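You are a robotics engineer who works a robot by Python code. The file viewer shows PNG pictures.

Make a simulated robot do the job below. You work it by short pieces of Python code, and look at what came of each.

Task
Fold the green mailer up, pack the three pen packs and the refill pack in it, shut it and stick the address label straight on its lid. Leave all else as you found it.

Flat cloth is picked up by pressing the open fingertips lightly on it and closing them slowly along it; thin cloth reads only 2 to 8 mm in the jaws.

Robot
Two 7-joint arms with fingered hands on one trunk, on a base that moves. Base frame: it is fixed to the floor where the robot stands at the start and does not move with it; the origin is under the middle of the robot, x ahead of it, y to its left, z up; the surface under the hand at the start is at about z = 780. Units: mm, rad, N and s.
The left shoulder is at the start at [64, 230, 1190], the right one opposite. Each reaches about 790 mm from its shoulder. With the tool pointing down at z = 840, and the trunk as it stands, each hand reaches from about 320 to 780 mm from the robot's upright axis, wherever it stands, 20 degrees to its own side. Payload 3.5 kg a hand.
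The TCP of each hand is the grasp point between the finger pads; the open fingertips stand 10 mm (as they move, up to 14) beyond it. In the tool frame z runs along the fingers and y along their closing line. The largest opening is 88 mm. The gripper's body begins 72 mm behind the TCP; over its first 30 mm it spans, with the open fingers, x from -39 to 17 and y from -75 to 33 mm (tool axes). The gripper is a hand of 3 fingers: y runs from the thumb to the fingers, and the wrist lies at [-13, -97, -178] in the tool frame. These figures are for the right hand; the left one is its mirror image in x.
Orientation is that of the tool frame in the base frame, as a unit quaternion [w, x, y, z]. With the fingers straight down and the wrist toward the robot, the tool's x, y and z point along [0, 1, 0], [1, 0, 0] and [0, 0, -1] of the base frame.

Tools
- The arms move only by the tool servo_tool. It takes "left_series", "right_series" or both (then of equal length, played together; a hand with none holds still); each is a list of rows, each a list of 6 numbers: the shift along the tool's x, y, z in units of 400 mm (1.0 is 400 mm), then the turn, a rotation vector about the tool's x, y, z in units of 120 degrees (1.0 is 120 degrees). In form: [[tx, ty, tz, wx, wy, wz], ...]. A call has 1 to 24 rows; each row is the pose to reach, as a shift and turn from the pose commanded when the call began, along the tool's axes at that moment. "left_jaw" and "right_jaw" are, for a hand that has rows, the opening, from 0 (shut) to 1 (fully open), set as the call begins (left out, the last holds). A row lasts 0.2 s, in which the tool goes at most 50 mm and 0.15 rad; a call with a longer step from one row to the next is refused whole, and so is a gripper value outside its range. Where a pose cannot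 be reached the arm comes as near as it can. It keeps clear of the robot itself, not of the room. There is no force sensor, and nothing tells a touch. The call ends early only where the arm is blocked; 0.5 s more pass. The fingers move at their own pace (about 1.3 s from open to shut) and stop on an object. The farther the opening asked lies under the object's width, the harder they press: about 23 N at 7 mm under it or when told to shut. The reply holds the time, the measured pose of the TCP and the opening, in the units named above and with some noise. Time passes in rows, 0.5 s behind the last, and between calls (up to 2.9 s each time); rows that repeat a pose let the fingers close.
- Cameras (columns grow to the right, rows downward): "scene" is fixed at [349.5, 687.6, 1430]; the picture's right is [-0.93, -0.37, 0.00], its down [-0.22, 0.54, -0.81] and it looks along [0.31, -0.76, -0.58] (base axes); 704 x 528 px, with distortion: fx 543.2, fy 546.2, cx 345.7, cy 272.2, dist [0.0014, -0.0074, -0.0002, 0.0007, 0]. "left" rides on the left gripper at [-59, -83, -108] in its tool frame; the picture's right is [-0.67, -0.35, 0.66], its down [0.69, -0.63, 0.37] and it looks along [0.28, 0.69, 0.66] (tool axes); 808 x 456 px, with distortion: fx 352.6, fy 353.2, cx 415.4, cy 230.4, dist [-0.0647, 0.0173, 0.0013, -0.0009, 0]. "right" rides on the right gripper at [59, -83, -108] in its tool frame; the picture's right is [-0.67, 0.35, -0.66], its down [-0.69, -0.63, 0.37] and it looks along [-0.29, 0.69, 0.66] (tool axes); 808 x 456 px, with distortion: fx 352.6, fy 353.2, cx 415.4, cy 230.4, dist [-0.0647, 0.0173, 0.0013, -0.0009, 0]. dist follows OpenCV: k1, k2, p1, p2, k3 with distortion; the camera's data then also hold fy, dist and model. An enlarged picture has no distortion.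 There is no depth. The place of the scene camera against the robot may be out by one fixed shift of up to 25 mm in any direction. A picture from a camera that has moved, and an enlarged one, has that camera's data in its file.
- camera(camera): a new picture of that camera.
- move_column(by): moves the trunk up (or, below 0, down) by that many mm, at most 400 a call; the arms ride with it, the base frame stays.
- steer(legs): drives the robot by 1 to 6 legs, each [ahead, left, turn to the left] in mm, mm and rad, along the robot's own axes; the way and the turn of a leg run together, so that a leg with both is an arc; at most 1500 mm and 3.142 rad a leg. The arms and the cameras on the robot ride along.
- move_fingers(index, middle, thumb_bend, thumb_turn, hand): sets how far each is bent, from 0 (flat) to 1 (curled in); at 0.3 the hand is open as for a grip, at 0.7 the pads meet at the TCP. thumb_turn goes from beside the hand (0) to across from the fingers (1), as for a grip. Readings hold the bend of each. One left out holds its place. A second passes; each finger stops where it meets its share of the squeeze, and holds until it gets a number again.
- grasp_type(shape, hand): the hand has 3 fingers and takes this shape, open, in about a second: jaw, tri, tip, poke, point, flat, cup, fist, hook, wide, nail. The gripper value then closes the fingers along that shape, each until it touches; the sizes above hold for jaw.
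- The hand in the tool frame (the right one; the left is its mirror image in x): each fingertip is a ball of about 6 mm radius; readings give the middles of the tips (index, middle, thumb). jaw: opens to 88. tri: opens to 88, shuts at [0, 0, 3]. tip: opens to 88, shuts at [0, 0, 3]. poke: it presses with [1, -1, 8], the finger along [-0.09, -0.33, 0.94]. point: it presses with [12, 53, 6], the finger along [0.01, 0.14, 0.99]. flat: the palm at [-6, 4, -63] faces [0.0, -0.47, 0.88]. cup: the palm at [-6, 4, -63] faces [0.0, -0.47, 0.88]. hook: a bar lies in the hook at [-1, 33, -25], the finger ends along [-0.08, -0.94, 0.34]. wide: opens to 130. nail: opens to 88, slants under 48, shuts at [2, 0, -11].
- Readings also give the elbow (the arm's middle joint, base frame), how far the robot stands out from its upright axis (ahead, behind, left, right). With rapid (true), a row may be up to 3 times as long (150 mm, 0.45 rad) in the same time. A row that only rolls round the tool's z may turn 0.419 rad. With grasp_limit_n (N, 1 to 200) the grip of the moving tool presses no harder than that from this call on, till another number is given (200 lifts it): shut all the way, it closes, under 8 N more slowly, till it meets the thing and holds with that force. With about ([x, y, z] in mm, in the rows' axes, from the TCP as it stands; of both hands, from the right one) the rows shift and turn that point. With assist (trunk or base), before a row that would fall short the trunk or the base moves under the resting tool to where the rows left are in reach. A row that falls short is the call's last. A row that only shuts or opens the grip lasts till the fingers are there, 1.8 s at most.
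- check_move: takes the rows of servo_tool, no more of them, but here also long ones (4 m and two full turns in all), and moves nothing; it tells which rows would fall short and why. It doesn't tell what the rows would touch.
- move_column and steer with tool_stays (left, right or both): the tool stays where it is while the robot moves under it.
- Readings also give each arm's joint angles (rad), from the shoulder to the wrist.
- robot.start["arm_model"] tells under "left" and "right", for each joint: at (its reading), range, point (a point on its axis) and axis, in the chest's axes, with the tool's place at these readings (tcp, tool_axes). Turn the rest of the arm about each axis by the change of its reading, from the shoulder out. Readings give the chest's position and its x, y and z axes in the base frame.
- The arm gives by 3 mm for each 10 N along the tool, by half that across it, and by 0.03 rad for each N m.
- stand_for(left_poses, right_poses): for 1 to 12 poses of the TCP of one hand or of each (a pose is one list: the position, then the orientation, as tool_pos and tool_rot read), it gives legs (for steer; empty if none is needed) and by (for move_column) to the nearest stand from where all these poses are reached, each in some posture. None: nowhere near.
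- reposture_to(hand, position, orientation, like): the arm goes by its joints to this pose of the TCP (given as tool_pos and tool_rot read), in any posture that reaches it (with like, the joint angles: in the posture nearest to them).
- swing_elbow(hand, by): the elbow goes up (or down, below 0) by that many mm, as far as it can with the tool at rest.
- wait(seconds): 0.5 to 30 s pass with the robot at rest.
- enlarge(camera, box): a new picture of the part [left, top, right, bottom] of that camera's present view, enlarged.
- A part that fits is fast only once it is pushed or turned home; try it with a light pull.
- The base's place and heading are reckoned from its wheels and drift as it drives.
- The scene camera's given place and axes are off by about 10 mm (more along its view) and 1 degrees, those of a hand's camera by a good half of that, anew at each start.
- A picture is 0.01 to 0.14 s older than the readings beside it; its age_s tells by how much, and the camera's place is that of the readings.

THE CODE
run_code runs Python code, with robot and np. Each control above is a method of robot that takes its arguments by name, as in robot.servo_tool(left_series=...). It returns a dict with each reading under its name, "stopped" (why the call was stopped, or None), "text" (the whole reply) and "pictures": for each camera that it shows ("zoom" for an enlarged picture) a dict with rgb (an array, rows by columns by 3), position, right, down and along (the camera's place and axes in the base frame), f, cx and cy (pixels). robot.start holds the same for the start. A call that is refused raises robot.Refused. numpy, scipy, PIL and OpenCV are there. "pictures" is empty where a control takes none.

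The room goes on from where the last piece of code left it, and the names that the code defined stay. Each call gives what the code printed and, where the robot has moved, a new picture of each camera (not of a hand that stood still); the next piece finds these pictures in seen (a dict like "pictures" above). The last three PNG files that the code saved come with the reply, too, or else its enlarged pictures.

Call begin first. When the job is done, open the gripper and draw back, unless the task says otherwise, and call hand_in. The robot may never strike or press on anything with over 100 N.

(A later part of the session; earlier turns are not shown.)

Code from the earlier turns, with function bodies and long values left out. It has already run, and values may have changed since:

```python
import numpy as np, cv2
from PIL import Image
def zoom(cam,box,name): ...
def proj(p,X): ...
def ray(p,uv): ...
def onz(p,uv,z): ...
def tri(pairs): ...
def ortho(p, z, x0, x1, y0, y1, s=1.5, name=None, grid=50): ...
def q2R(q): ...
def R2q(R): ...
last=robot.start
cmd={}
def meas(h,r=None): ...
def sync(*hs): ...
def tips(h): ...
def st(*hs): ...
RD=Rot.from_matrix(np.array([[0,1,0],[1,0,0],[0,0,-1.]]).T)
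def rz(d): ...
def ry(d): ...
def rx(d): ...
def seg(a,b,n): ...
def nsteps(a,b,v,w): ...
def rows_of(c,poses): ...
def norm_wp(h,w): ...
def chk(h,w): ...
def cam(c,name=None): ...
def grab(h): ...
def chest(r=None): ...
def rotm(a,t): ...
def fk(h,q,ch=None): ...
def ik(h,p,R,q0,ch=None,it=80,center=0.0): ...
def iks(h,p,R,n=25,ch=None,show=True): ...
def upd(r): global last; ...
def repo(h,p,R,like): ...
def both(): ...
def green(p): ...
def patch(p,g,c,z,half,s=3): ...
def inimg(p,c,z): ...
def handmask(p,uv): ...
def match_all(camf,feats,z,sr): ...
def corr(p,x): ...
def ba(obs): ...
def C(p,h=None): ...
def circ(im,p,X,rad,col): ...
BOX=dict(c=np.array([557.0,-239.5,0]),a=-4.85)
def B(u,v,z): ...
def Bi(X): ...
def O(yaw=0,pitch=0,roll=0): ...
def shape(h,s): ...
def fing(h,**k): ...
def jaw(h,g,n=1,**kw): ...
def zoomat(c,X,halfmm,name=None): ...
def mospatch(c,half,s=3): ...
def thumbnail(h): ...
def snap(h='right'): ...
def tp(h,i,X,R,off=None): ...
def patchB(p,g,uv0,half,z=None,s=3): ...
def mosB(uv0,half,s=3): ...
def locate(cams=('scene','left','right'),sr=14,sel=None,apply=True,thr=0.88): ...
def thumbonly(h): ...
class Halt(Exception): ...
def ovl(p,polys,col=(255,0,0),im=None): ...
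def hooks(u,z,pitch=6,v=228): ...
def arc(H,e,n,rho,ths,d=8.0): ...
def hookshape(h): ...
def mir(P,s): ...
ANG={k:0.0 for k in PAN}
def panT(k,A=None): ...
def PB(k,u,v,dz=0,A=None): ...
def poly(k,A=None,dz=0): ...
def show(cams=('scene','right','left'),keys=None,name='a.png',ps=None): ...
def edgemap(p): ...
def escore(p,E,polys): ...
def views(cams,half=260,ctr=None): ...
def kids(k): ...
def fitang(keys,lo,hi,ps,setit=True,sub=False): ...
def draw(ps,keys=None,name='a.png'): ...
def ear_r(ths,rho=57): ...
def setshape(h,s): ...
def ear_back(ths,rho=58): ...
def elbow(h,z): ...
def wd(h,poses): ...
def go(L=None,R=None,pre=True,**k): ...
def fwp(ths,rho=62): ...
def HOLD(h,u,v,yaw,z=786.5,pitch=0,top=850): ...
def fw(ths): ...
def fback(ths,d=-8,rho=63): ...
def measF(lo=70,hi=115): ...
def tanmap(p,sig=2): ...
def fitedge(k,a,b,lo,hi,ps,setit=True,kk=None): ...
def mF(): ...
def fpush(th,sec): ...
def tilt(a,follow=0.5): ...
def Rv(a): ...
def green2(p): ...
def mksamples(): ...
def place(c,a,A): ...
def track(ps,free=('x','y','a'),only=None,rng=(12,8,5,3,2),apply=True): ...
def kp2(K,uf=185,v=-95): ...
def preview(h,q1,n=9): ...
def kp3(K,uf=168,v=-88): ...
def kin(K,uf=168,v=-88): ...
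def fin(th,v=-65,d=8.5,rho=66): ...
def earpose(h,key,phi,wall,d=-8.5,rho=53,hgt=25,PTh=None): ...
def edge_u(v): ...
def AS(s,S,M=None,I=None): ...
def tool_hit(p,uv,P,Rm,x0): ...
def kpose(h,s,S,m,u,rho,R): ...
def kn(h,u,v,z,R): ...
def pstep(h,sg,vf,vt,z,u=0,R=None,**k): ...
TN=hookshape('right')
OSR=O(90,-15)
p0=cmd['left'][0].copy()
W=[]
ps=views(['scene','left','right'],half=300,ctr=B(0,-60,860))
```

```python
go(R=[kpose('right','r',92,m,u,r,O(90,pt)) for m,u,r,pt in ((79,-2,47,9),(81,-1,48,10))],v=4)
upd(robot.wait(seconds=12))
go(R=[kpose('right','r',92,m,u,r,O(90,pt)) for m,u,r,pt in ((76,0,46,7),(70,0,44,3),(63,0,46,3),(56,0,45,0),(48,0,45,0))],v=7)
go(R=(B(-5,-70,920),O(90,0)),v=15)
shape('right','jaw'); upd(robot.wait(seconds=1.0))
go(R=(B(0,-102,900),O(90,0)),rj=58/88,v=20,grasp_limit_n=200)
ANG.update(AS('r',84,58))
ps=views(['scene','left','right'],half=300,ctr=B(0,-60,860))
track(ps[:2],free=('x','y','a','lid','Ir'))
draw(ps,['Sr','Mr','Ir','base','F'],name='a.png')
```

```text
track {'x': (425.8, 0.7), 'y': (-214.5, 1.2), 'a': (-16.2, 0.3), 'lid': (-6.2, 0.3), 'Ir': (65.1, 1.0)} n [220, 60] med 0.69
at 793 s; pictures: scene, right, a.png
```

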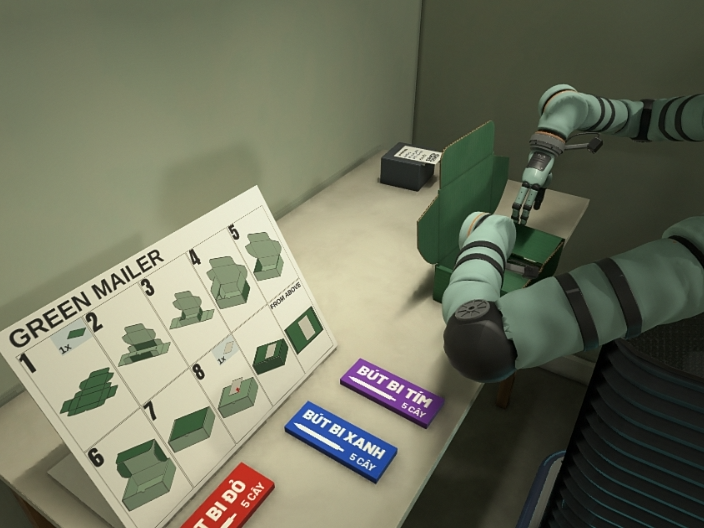

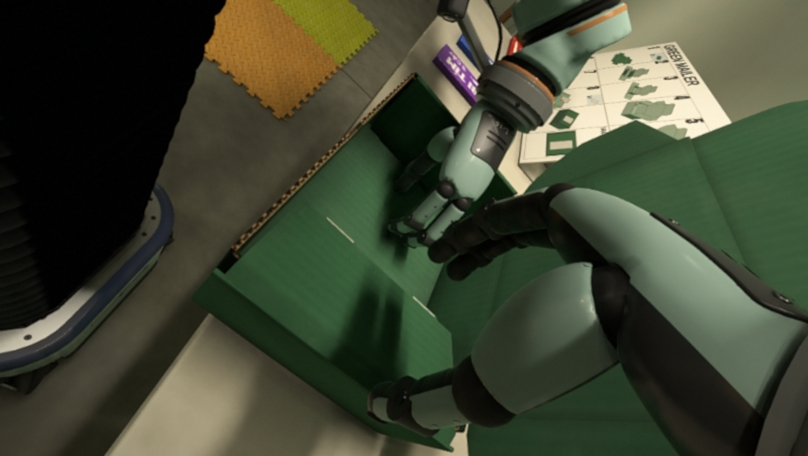

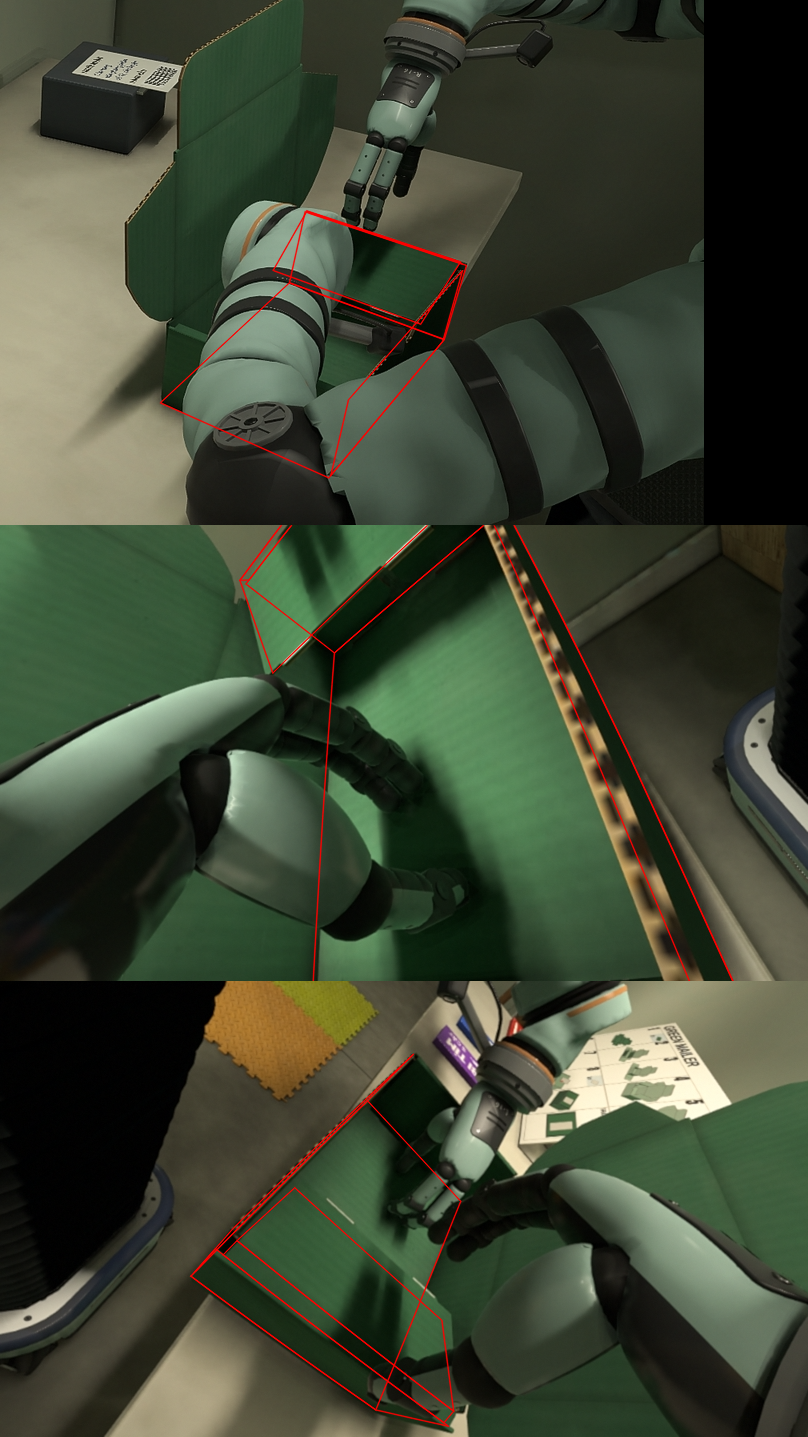

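```python
go(R=(B(0,-102,852),None),v=12)
for vf,vt,z in ((68,135,834),(72,131,821),(79,128,811),(86,126,804)):
    pstep('right',-1,vf,vt,z)
go(R=(B(0,-110,806),None),rj=0.1,v=2,hold=3)
go(R=(B(0,-112,807),None),rj=0.0,v=2,hold=8)
for i in range(3):
    upd(robot.wait(seconds=2.5)); print([np.round(Bi(t),1) for t in tips('right')])
st()
z=zoomat('left',B(-10,-105,800),80,'b.png')
```

```text
[array([ -3., -68., 838.]), array([ 11., -70., 837.]), array([   1., -137.,  837.])] 
[array([ -4., -74., 822.]), array([ 11., -72., 822.]), array([   1., -130.,  822.])] 
[array([ -5., -80., 814.]), array([  9., -81., 813.]), array([  -0., -128.,  815.])] 
[array([ -5., -88., 805.]), array([ 10., -86., 807.]), array([   1., -124.,  808.])] 
[array([  -4.1, -104.3,  806.5]), array([   9.5, -102.7,  807. ]), array([  -0.2, -119.9,  807.7])]
[array([  -4.1, -104.3,  806.5]), array([   9.5, -102.7,  807. ]), array([  -0.2, -119.9,  807.7])]
[array([  -4.1, -104.3,  806.5]), array([   9.5, -102.7,  807. ]), array([  -0.2, -119.9,  807.7])]
left pos [ 439.3 -164.4  792.4] err [-1.5 -0.8  4.4] rerr [ 0.2  0.1 -0. ] gap 38.8 bend [0.53, 0.53, 0.53, 1.0] 
   q [1.054, 0.864, -1.189, 2.016, 1.351, -0.995, 0.316] elbow [398.8, 213.3, 1008.6]
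right pos [ 394.6 -323.1  808.4] err [ 0.1 -1.1  1.4] rerr [-0.1 -0.1 -0.4] gap 12.1 bend [0.69, 0.68, 0.66, 1.0] 
   q [0.667, 0.963, -0.714, 2.105, -2.187, 1.297, 2.318] elbow [172.4, -620.1, 967.0]
at 811 s; pictures: scene, right, b.png
```

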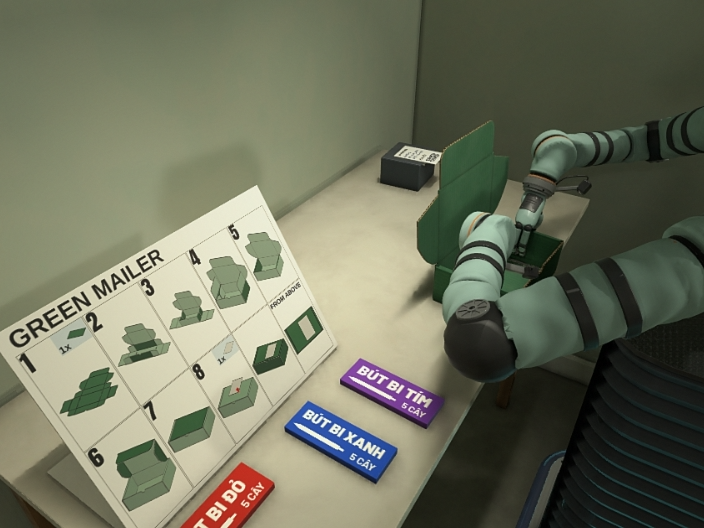

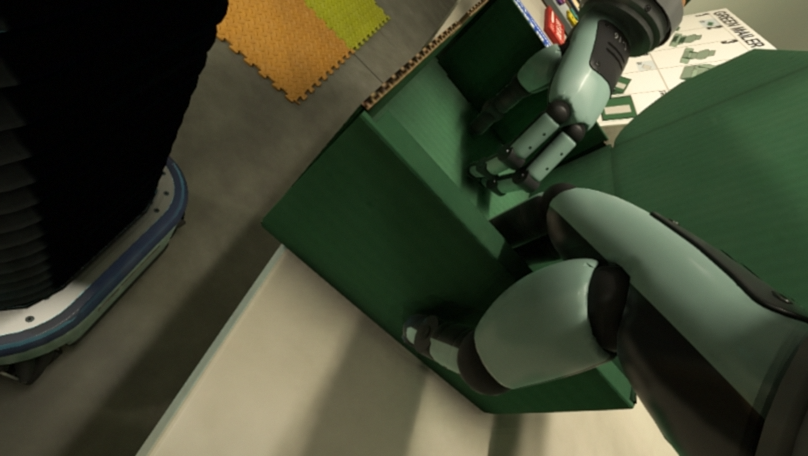

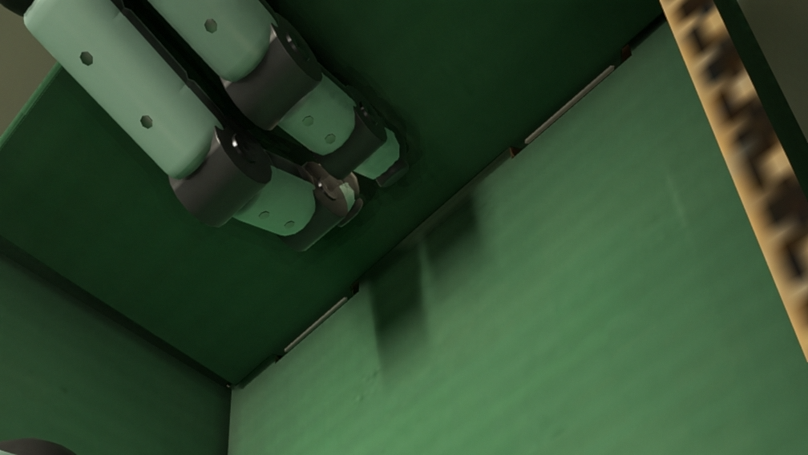

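```python
upd(robot.wait(seconds=10))
go(R=(B(0,-112,807),None),rj=0.35,hold=5)
go(R=(B(0,-113,835),None),v=10)
z=zoomat('left',B(-10,-105,800),80,'b.png')
ANG.update(Sr=90,Mr=90,Ir=90,Fer=90,Ker=90,Fel=90,Kel=90)
go(L=(B(0,53,890),None),v=15)
go(L=(B(0,113,890),O(-90,0)),lj=0.35,v=15)
ps=views(['scene','left','right'],half=300,ctr=B(0,-60,860))
track(ps,free=('x','y','a','lid'))
draw(ps,name='a.png')
```

```text
track {'x': (426.0, 0.8), 'y': (-214.2, 0.9), 'a': (-16.3, 0.3), 'lid': (-6.0, 0.3)} n [129, 83, 49] med 0.84
at 828 s; pictures: scene, right, left, b.png, a.png
```

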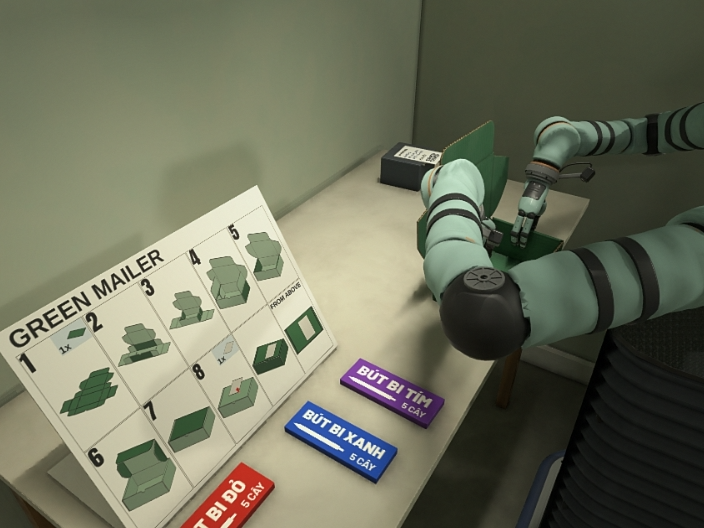

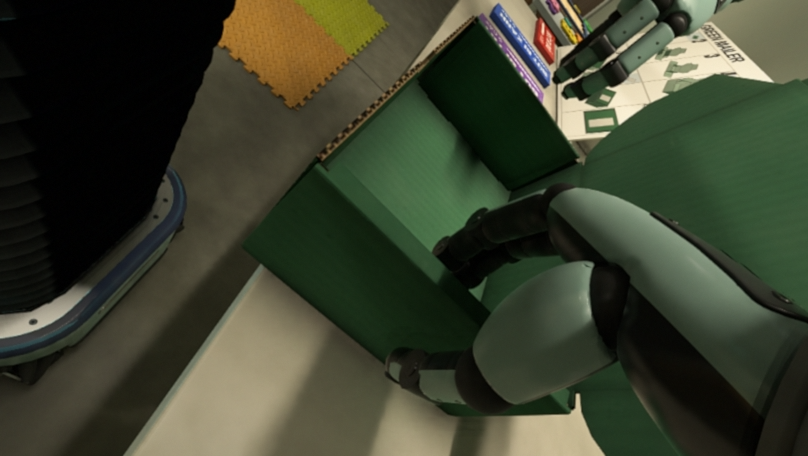

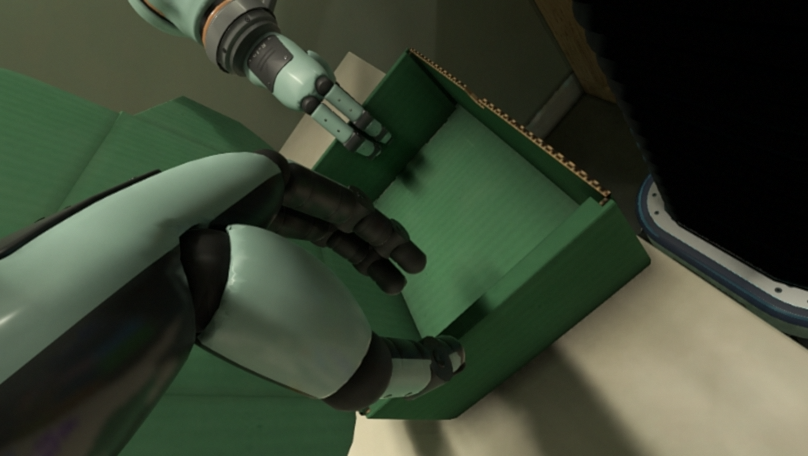

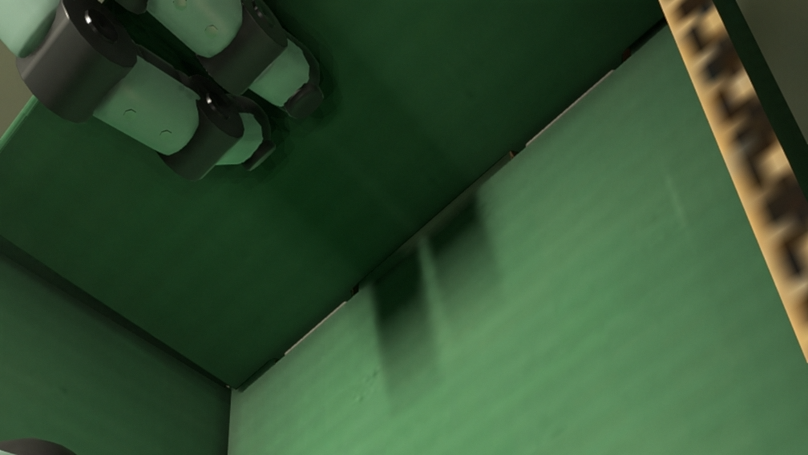

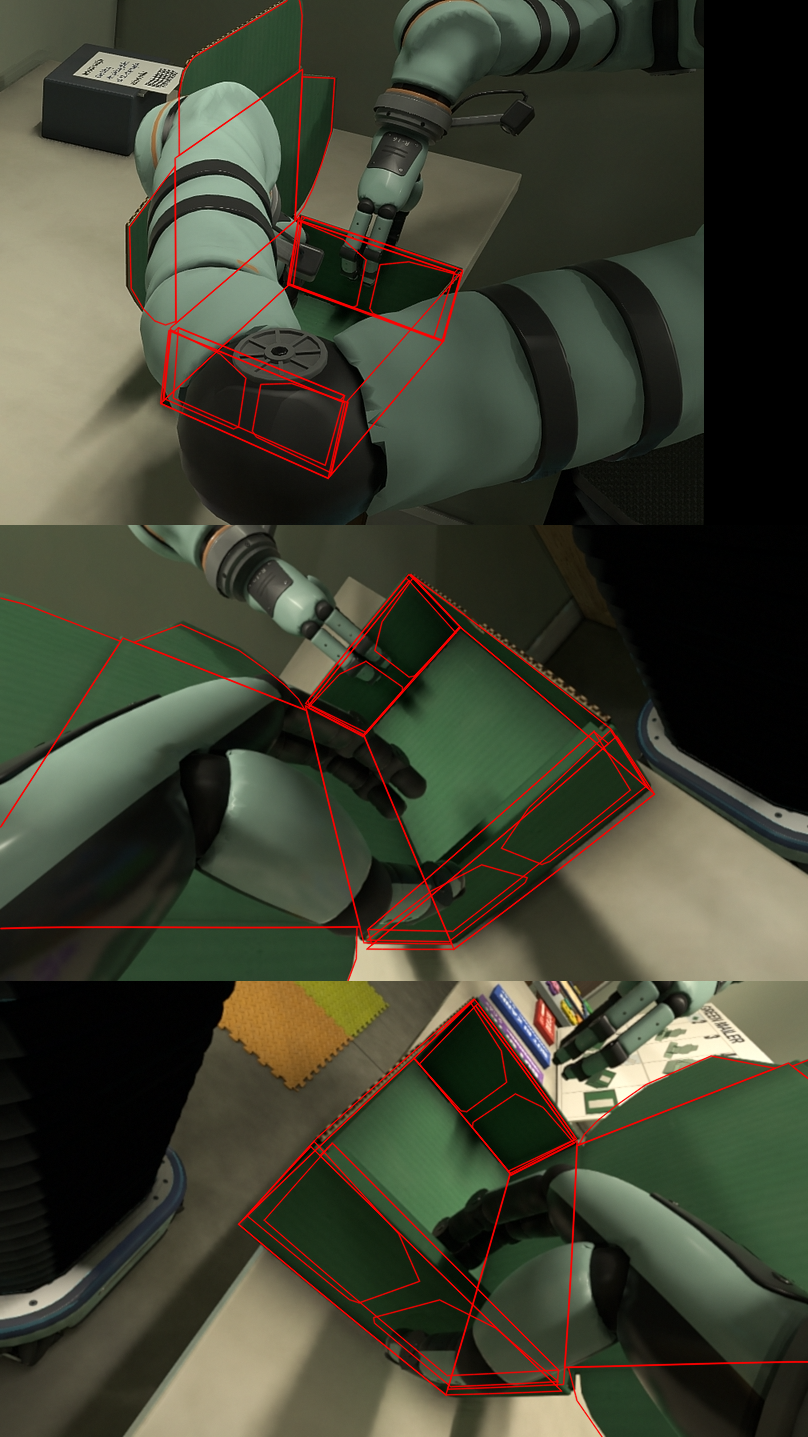

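```python
go(L=(B(0,113,832),None),R=(B(0,-112,832),O(90,0)),v=12)
go(L=(None,None),R=(None,None),lj=0.0,rj=0.0,hold=6,grasp_limit_n=12)
st()
c0=BOX['c'].copy(); a0=BOX['a']; c1=np.array([500,-215,0.]); a1=-10.0
WL=[];WR=[]
for t,dz in ((0,4),(0.25,4),(0.5,4),(0.75,4),(1,4),(1,0)):
    BOX.update(c=c0+(c1-c0)*t,a=a0+(a1-a0)*t)
    WL.append((B(0,113,832+dz),O(-90,0))); WR.append((B(0,-112,832+dz),O(90,0)))
BOX.update(c=c0,a=a0)
print(chk('left',WL)[:200]); print(chk('right',WR)[:200])
```

```text
left pos [ 458.6 -104.   830.9] err [ 0.8  1.8 -1.1] rerr [-0.3  0.  -0.1] gap 6.4 bend [0.67, 0.67, 0.67, 1.0] 
   q [1.072, 1.026, -1.075, 1.958, 1.963, -1.124, -0.398] elbow [391.4, 252.7, 1038.1]
right pos [ 395.9 -323.3  833.2] err [ 1.5 -1.6  1.2] rerr [-0.2 -0.1  0.3] gap 7.1 bend [0.68, 0.67, 0.67, 1.0] 
   q [0.705, 0.986, -0.682, 2.143, -2.157, 1.342, 2.334] elbow [177.8, -622.1, 979.3]
every row is in reach
left fingertips at the last pose, as now bent (base frame): [[512.0, -111.0, 828.0], [527.0, -114.0, 829.0], [521.0, -95.0, 830.0]]
every row is in reach
right fingertips at the last pose, as now bent (base frame): [[478.0, -317.0, 830.0], [491.0, -319.0, 830.0], [479.0, -335.0, 831.0]]
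at 832 s; pictures: scene, right, left
```

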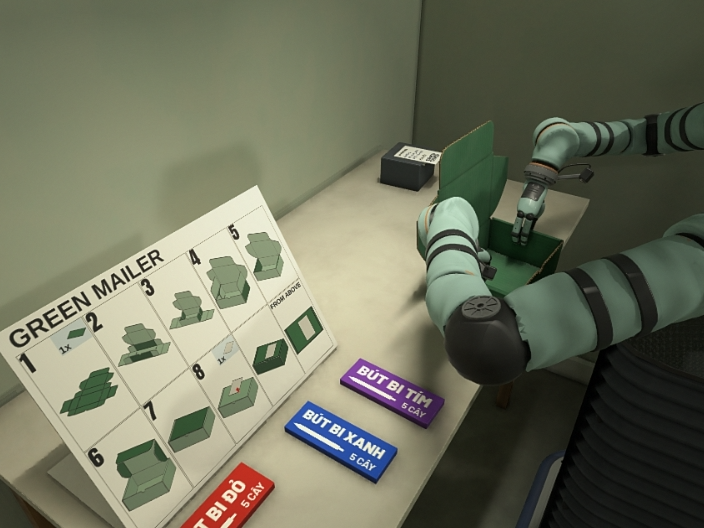

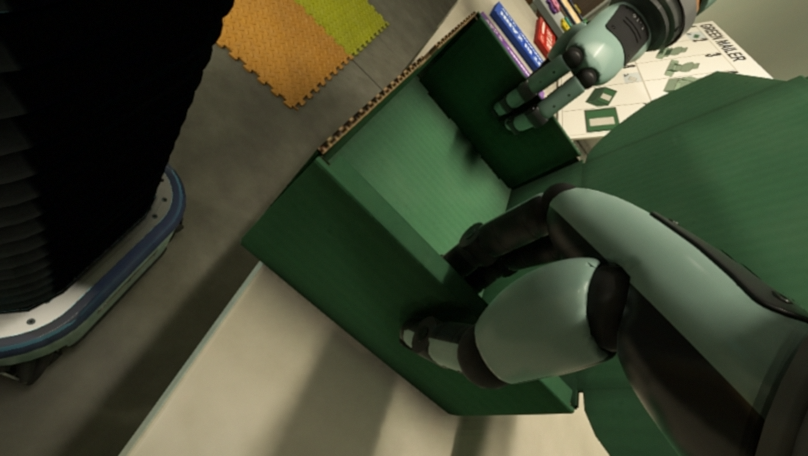

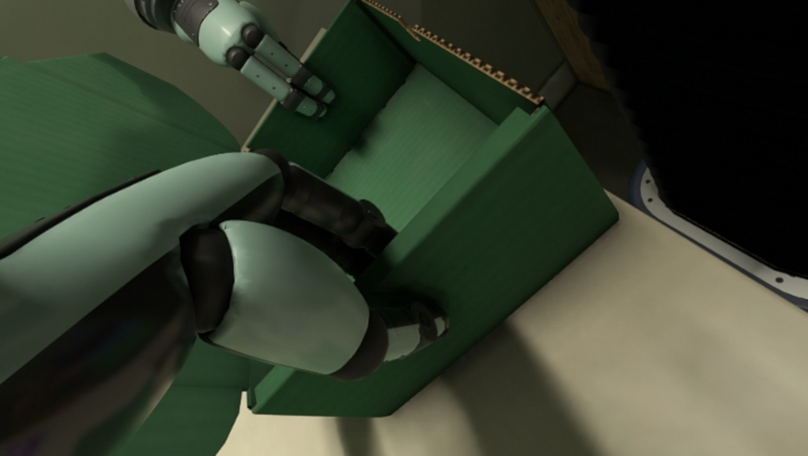

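```python
go(L=WL,R=WR,v=8)
BOX.update(c=c1.copy(),a=a1)
go(L=(None,None),R=(None,None),lj=0.35,rj=0.35,hold=4,grasp_limit_n=200)
go(L=(B(-10,113,900),None),R=(B(-10,-112,900),None),v=15)
go(R=(B(-70,-260,940),O(70,0)),v=30)
go(L=[(B(-40,200,940),O(-70,0)),(np.array([500,130,960.]),rz(-30)*RD)],v=30,lj=1.0)
ps=views(['scene','left','right'],half=300,ctr=B(0,0,860))
track([ps[0],ps[2]],free=('x','y','a','lid'))
draw(ps,name='a.png'); st()
```

```text
track {'x': (495.3, 0.7), 'y': (-215.7, 1.3), 'a': (-12.2, 0.3), 'lid': (-4.9, 0.3)} n [135, 110] med 1.04
left pos [499.4 129.3 961.2] err [-0.6 -0.7  1.2] rerr [-0.3 -0.2  0. ] gap 87.9 bend [0.3, 0.3, 0.3, 0.97] 
   q [0.922, 2.019, -0.92, 2.313, 1.681, -0.677, 0.623] elbow [209.2, 362.1, 1237.5]
right pos [ 385.8 -461.1  940.6] err [-0.1 -2.2  0.6] rerr [-0.2  0.1 -0. ] gap 29.7 bend [0.57, 0.56, 0.57, 1.0] 
   q [0.475, 1.408, -0.187, 2.145, -1.731, 1.372, 2.239] elbow [92.8, -681.8, 1075.3]
at 844 s; pictures: scene, right, left, a.png
```

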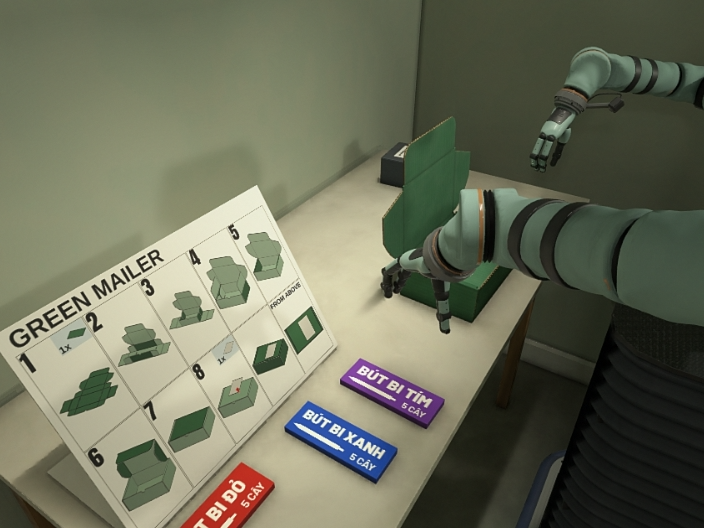

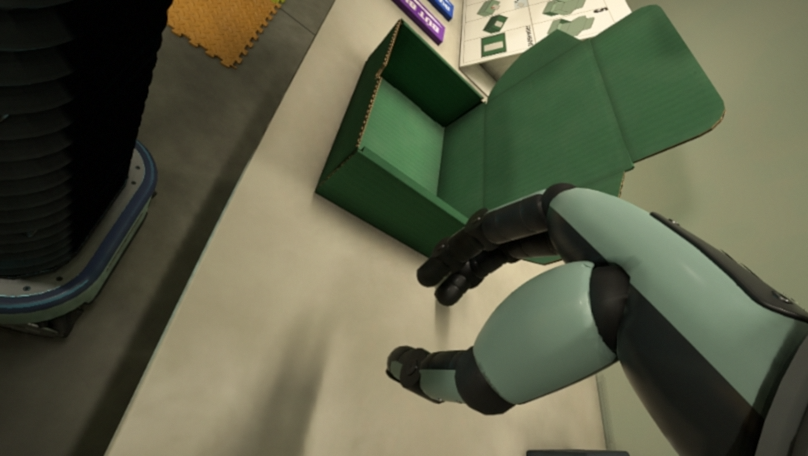

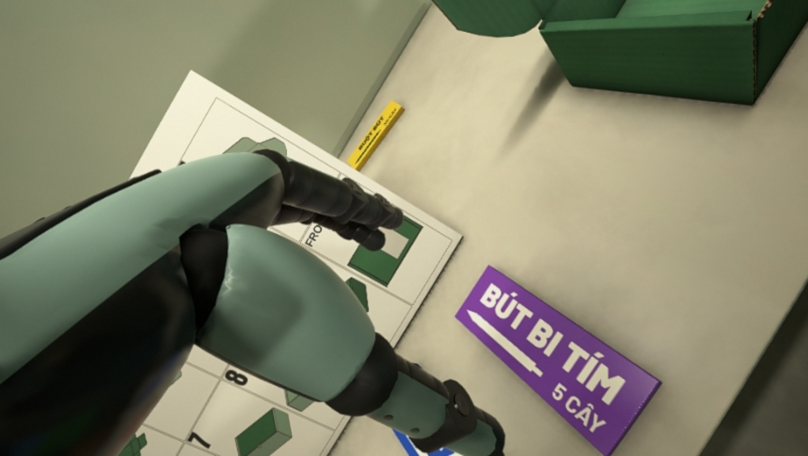

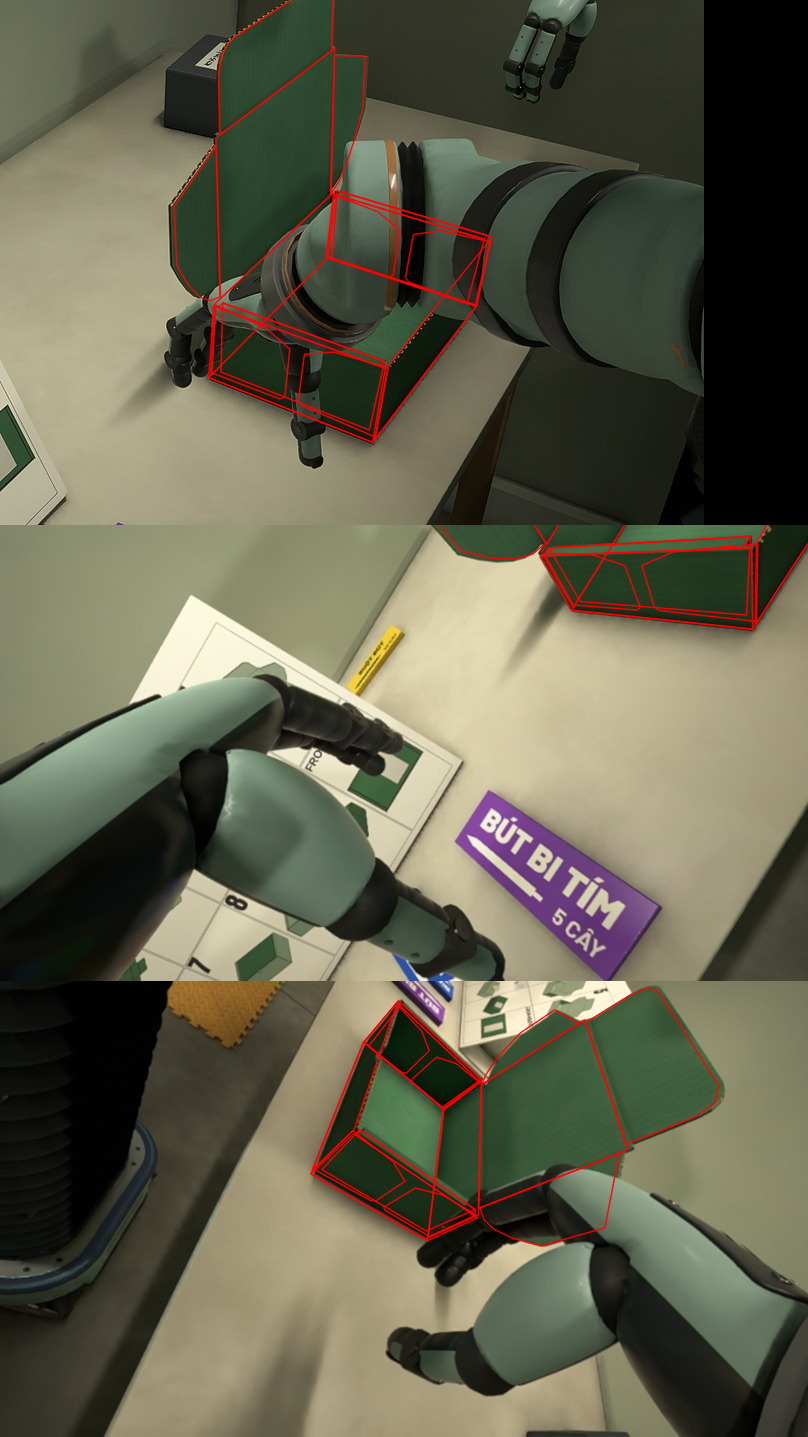

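```python
zs=zoomat('scene',np.array([570,200,790]),170,'a.png')
zr=zoomat('scene',np.array([660,390,790]),130,'b.png')
pl=C(cam('left'),'left')
zl=zoomat('left',np.array([900,-50,790]),130,'c.png')
```

```text
at 844 s; pictures: a.png, b.png, c.png
```

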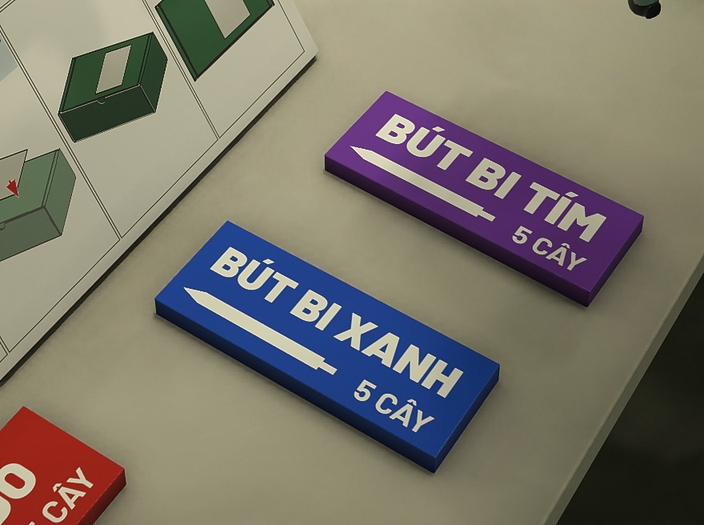

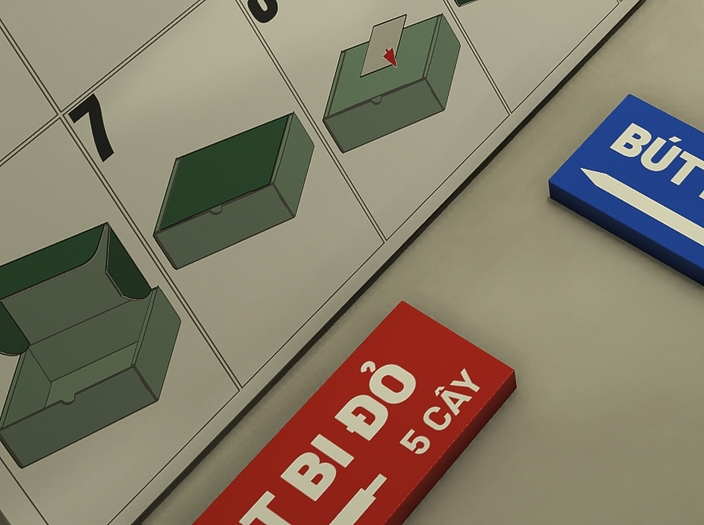

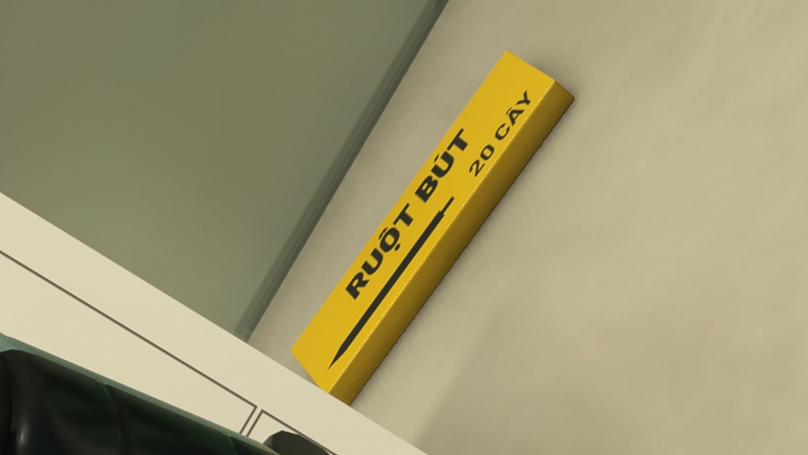

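```python
def height(p,top,bot):
    b=onz(p,bot,779.5); best=min(np.arange(0,40,0.25),key=lambda h:np.linalg.norm(proj(p,b+[0,0,h])-top)); return best
print('h purple',height(zs,(325,153),(325,170)),height(zs,(593,289),(588,307)),'blue',height(zs,(155,294),(155,314)),height(zs,(438,453),(434,473)),'yellow',height(zl,(555,80),(576,99)))
def rect(p,uvs,z):
    X=np.array([onz(p,uv,z) for uv in uvs]); c=X.mean(0); e=(X[1]-X[0]+X[2]-X[3])/2; f=(X[3]-X[0]+X[2]-X[1])/2
    print(X[:,:2].round(0).tolist(),'c',c.round(1),'L',np.linalg.norm(e).round(1),'W',np.linalg.norm(f).round(1),'ang',np.degrees(np.arctan2(e[1],e[0])).round(1),np.degrees(np.arctan2(f[1],f[0])).round(1)); return c,np.degrees(np.arctan2(e[1],e[0]))
rect(zs,[(644,215),(386,91),(325,153),(593,289)],794.5)
rect(pl,[(661,381),(488,265),(456,317),(607,456)],794.5)
rect(zs,[(499,364),(228,221),(155,294),(438,453)],794.5)
rect(zl,[(555,80),(327,392),(291,351),(507,51)],794.5)
for uv in ((402,301),(515,370),(192,524),(368,524)): print(onz(zr,uv,794.5).round(0))
print(onz(zl,(250,340),779.5),onz(zl,(448,0),779.5))
print({k:v for k,v in last.items() if 'stand' in k or 'chest' in k or 'base' in k or 'out' in k})
```

```text
h purple 12.5 13.25 blue 14.5 14.75 yellow 9.75
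[[447.0, 121.0], [596.0, 88.0], [609.0, 142.0], [458.0, 175.0]] c [527.5 131.5 794.5] L 154.1 W 55.3 ang -12.3 77.4
[[445.0, 117.0], [594.0, 85.0], [604.0, 140.0], [457.0, 172.0]] c [525.  128.6 794.5] L 151.1 W 55.7 ang -12.4 78.3
[[486.0, 232.0], [636.0, 202.0], [649.0, 256.0], [496.0, 285.0]] c [566.7 243.8 794.5] L 154.0 W 54.6 ang -11.0 77.9
[[851.0, -101.0], [895.0, 10.0], [930.0, -2.0], [885.0, -115.0]] c [890.2 -52.  794.5] L 120.4 W 37.3 ang 68.4 -20.8
[674. 333. 794.]
[618. 343. 794.]
[695. 441. 794.]
[637. 417. 794.]
[993.029 -12.108 779.5  ] [ 969.354 -154.988  779.5  ]
{'stands out': [481.0, 263.0, 594.0, 599.0], 'chest position': [54.6, -138.7, 1123.0], 'chest axes': [[0.9709, -0.1669, -0.1715], [0.1694, 0.9855, 0.0], [0.169, -0.0291, 0.9852]], "right joints allow a turn about the tool's z of": [0.524, -4.363], "left joints allow a turn about the tool's z of": [0.0, -1.396], 'right hand out of reach, approached as far as the arm can': 'row 3 (row 3: joint 4 at its end (1 is at the shoulder); short by 5.0 mm and 0.017 rad)'}
at 844 s; pictures: none, as the robot has not moved
```

```python
cy,ay=rect(zl,[(555,80),(327,392),(291,351),(507,51)],789.5)
def Y(yaw,pitch=0,roll=0): return rz(yaw)*ry(pitch)*rx(roll)*RD
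for nm,c,yw in (('purple',(526,130),-102.3),('blue',(566,242),-101.5),('red',(660,413),-10.5),('refill',cy[:2],-21.6),('box',B(8,0,0)[:2],-12.2)):
    w=[(np.array([c[0],c[1],790.5]),Y(yw))]; print(nm,wd('left',w),chk('left',w)[:330].replace('\n',' '))
for h in ('left','right'):
    r=robot.stand_for(**{h+'_poses':[[float(cy[0]),float(cy[1]),790.0]+R2q(Y(-21.6))]}); print(h,r['text'][:400])
```

```text
[[859.0, -105.0], [904.0, 8.0], [940.0, -5.0], [895.0, -119.0]] c [899.4 -55.2 789.5] L 122.7 W 38.0 ang 68.4 -20.8
purple [458] every row is in reach left fingertips at the last pose, as now bent (base frame): [[510.0, 83.0, 788.0], [524.0, 80.0, 787.0], [537.0, 180.0, 789.0]]
blue [535] every row is in reach left fingertips at the last pose, as now bent (base frame): [[551.0, 195.0, 788.0], [565.0, 192.0, 787.0], [577.0, 292.0, 789.0]]
red [570] every row is in reach left fingertips at the last pose, as now bent (base frame): [[709.0, 399.0, 788.0], [712.0, 413.0, 787.0], [612.0, 423.0, 789.0]]
refill [690] left hand would fall short: row 1 (row 1: the arm is stretched; short by 102.0 mm and 0.035 rad; the last pose is in reach with the trunk moved by -150.0 mm; with assist the robot looks for a place from which the rows are in reach) left fingertips at the last pose, as now bent (base frame): [[944.0, -79.0, 789.0], [949.0, -65.0,
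box [408] every row is in reach left fingertips at the last pose, as now bent (base frame): [[551.0, -233.0, 789.0], [554.0, -218.0, 788.0], [454.0, -206.0, 790.0]]
left legs: [[150.0, 0.0, 0.0]]
by: -100.0
right legs: [[225.0, 225.0, 0.0]]
by: -100.0
at 844 s; pictures: scene
```

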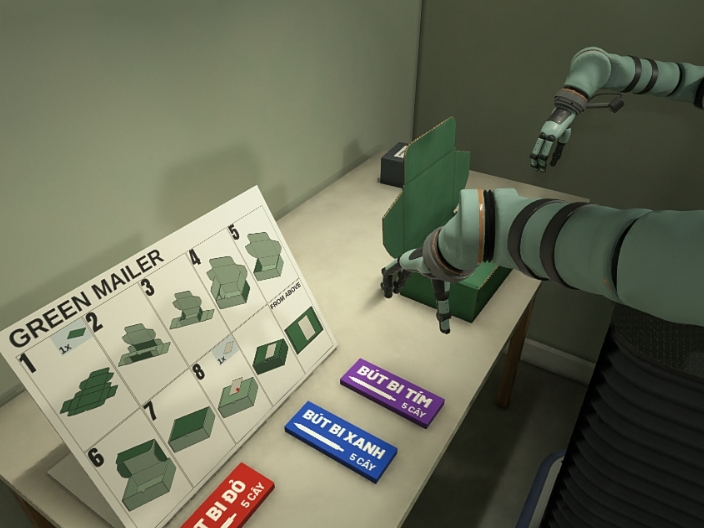

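```python
go(L=(np.array([526,130,900.]),Y(-102.3)),lj=0.84,v=30)
go(L=(np.array([526,130,825.]),None),v=20)
st()
pl=C(cam('left'),'left')
def rpoly(c,ang,L,W,z):
    e=np.array([np.cos(np.radians(ang)),np.sin(np.radians(ang)),0]); f=np.array([-e[1],e[0],0]); c=np.array([c[0],c[1],z])
    return np.array([c+e*a*L/2+f*b*W/2 for a,b in ((-1,-1),(1,-1),(1,1),(-1,1))])
Image.fromarray(ovl(pl,[rpoly((526,130),-12.3,153,55,793.5),rpoly((566,242),-11.5,153,55,793.5)])).save('a.png')
```

```text
left pos [527.2 132.3 824.5] err [ 1.2  2.3 -0.5] rerr [-0.3  0.   0.1] gap 73.7 bend [0.37, 0.37, 0.37, 0.98] 
   q [0.894, 1.464, -1.028, 1.627, 2.587, -1.279, -1.171] elbow [311.4, 341.6, 1105.2]
right pos [ 386.3 -460.9  940.6] err [ 0.4 -2.   0.6] rerr [-0.2  0.1 -0. ] gap 29.7 bend [0.57, 0.56, 0.57, 1.0] 
   q [0.471, 1.414, -0.176, 2.15, -1.726, 1.372, 2.241] elbow [92.8, -681.8, 1075.3]
at 848 s; pictures: scene, left, a.png
```

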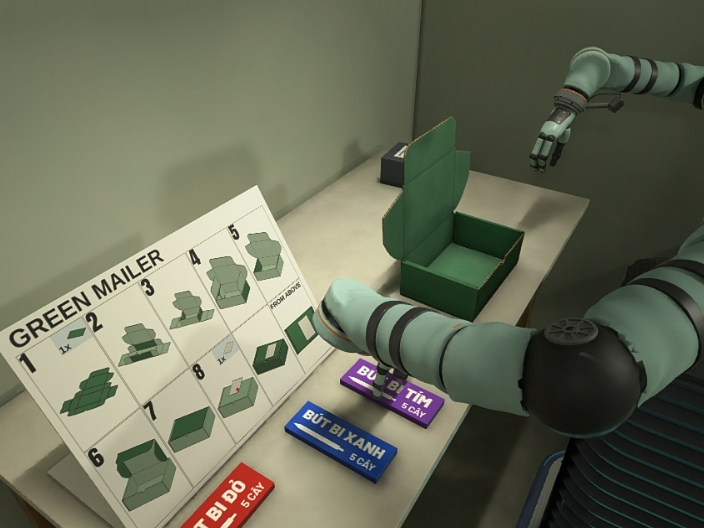

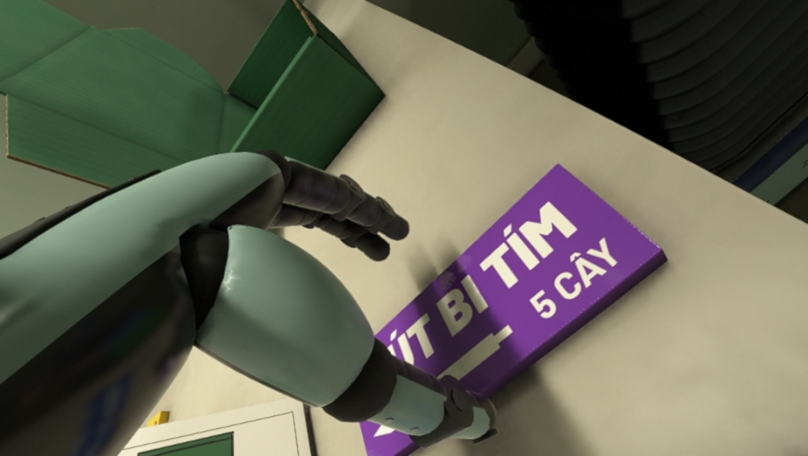

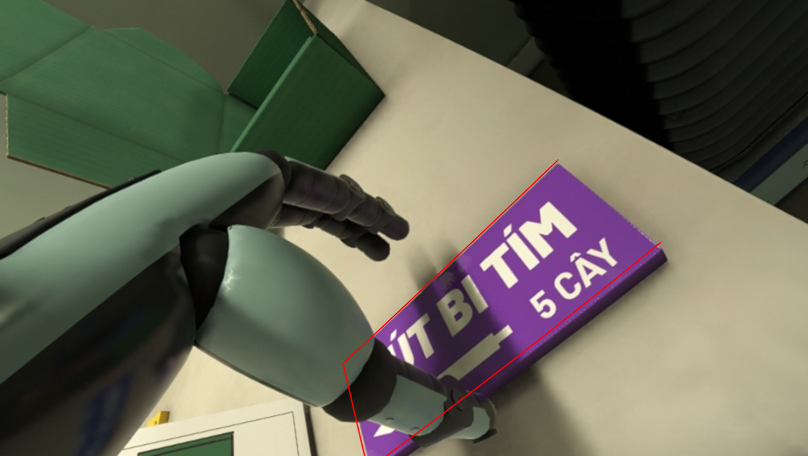

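```python
go(L=(np.array([526,130,791.5]),None),v=8)
go(L=(None,None),lj=0.5,hold=6,grasp_limit_n=12)
st()
go(L=(np.array([526,130,830.]),None),v=10)
st()
ps=views(['scene','left'],half=200,ctr=np.array([526,130,820.]))
Image.fromarray(ps[0]['rgb']).save('a.png')
```

```text
left pos [526.6 132.1 790.9] err [ 0.6  2.1 -0.6] rerr [-0.2  0.1 -0.2] gap 52.9 bend [0.46, 0.46, 0.46, 0.99] 
   q [0.874, 1.398, -1.077, 1.559, 2.557, -1.237, -1.244] elbow [318.7, 335.0, 1085.7]
right pos [ 386.1 -461.1  940.5] err [ 0.2 -2.2  0.5] rerr [-0.2  0.1 -0. ] gap 29.7 bend [0.57, 0.56, 0.57, 1.0] 
   q [0.471, 1.41, -0.185, 2.147, -1.731, 1.37, 2.239] elbow [95.5, -680.6, 1075.7]
left pos [526.5 131.9 830.7] err [0.5 1.9 0.7] rerr [-0.2  0.1 -0.2] gap 53.2 bend [0.46, 0.46, 0.46, 0.99] 
   q [0.915, 1.468, -1.049, 1.628, 2.595, -1.285, -1.171] elbow [311.3, 337.1, 1110.8]
right pos [ 386.1 -461.   940.5] err [ 0.2 -2.1  0.5] rerr [-0.2  0.1 -0. ] gap 29.7 bend [0.57, 0.56, 0.57, 1.0] 
   q [0.471, 1.41, -0.185, 2.147, -1.731, 1.37, 2.239] elbow [95.5, -680.6, 1075.7]
at 853 s; pictures: scene, left, a.png
```

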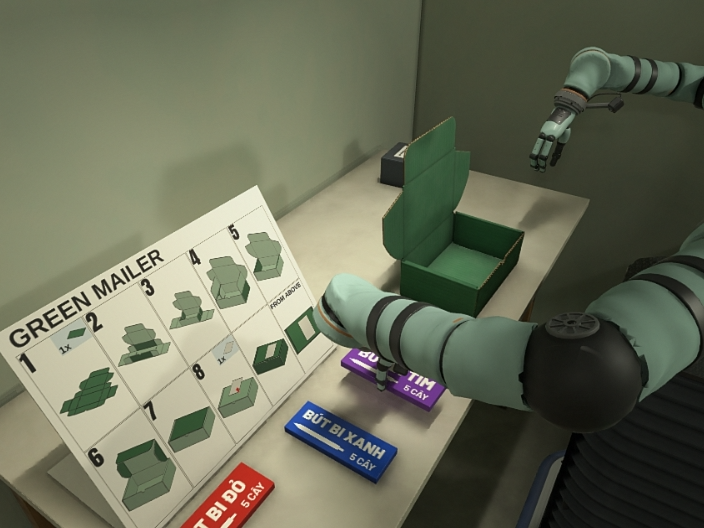

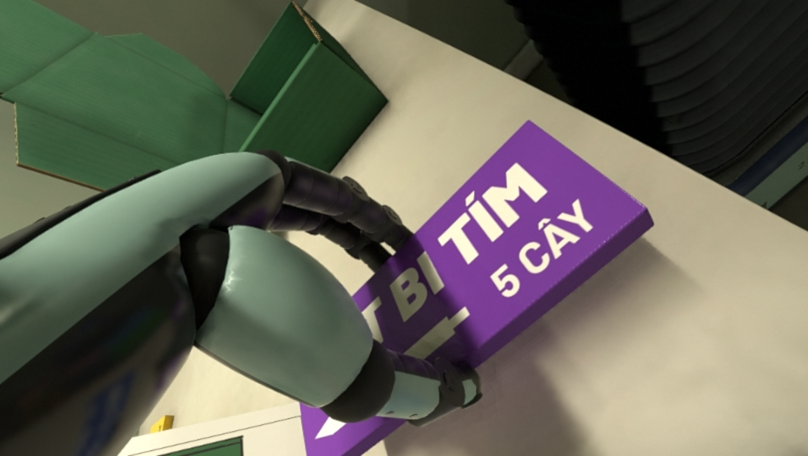

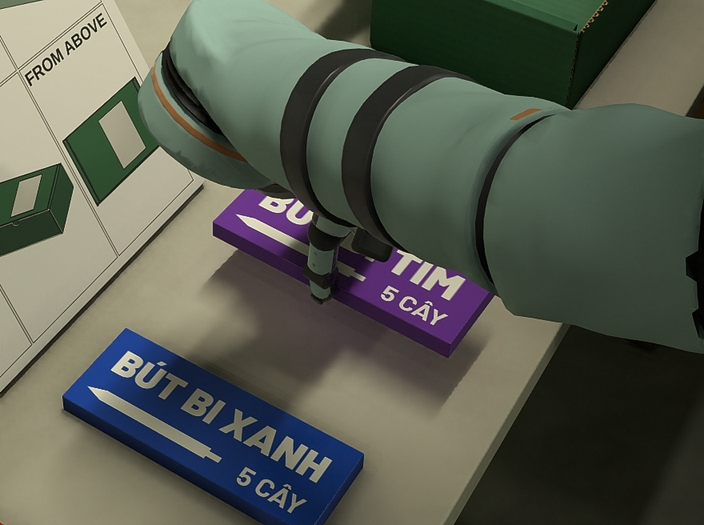

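```python
W=[(np.array([515,120,895.]),Y(-100)),(B(-20,260,897),O(-50)),(B(-15,140,897),O(-10)),(B(0,40,897),O(0)),(B(4,0,895),O(0))]
print(wd('left',W))
go(L=W,v=25,w=0.1)
st()
ps=views(['scene','left','right'],half=250,ctr=B(0,0,860))
track([ps[0],ps[2]],free=('x','y','a','lid'))
draw(ps,['base','F','K','lid','Il','Ir'],name='a.png')
```

```text
[417, 353, 303, 354, 379]
left pos [ 500.6 -214.9  896.4] err [1.4 1.7 1.4] rerr [-0.1  0.2 -0.3] gap 51.8 bend [0.46, 0.46, 0.47, 0.99] 
   q [1.539, 0.634, -1.333, 1.991, 1.395, -1.883, 2.257] elbow [455.0, 103.1, 1102.3]
right pos [ 384.9 -463.1  940.3] err [-1.  -4.2  0.3] rerr [-0.1 -0.1 -0. ] gap 29.7 bend [0.57, 0.56, 0.57, 1.0] 
   q [0.471, 1.414, -0.178, 2.15, -1.728, 1.37, 2.243] elbow [93.3, -680.0, 1076.8]
track {'x': (496.1, 0.6), 'y': (-216.0, 1.1), 'a': (-12.6, 0.3), 'lid': (-4.6, 0.4)} n [116, 101] med 0.99
at 858 s; pictures: scene, left, a.png
```

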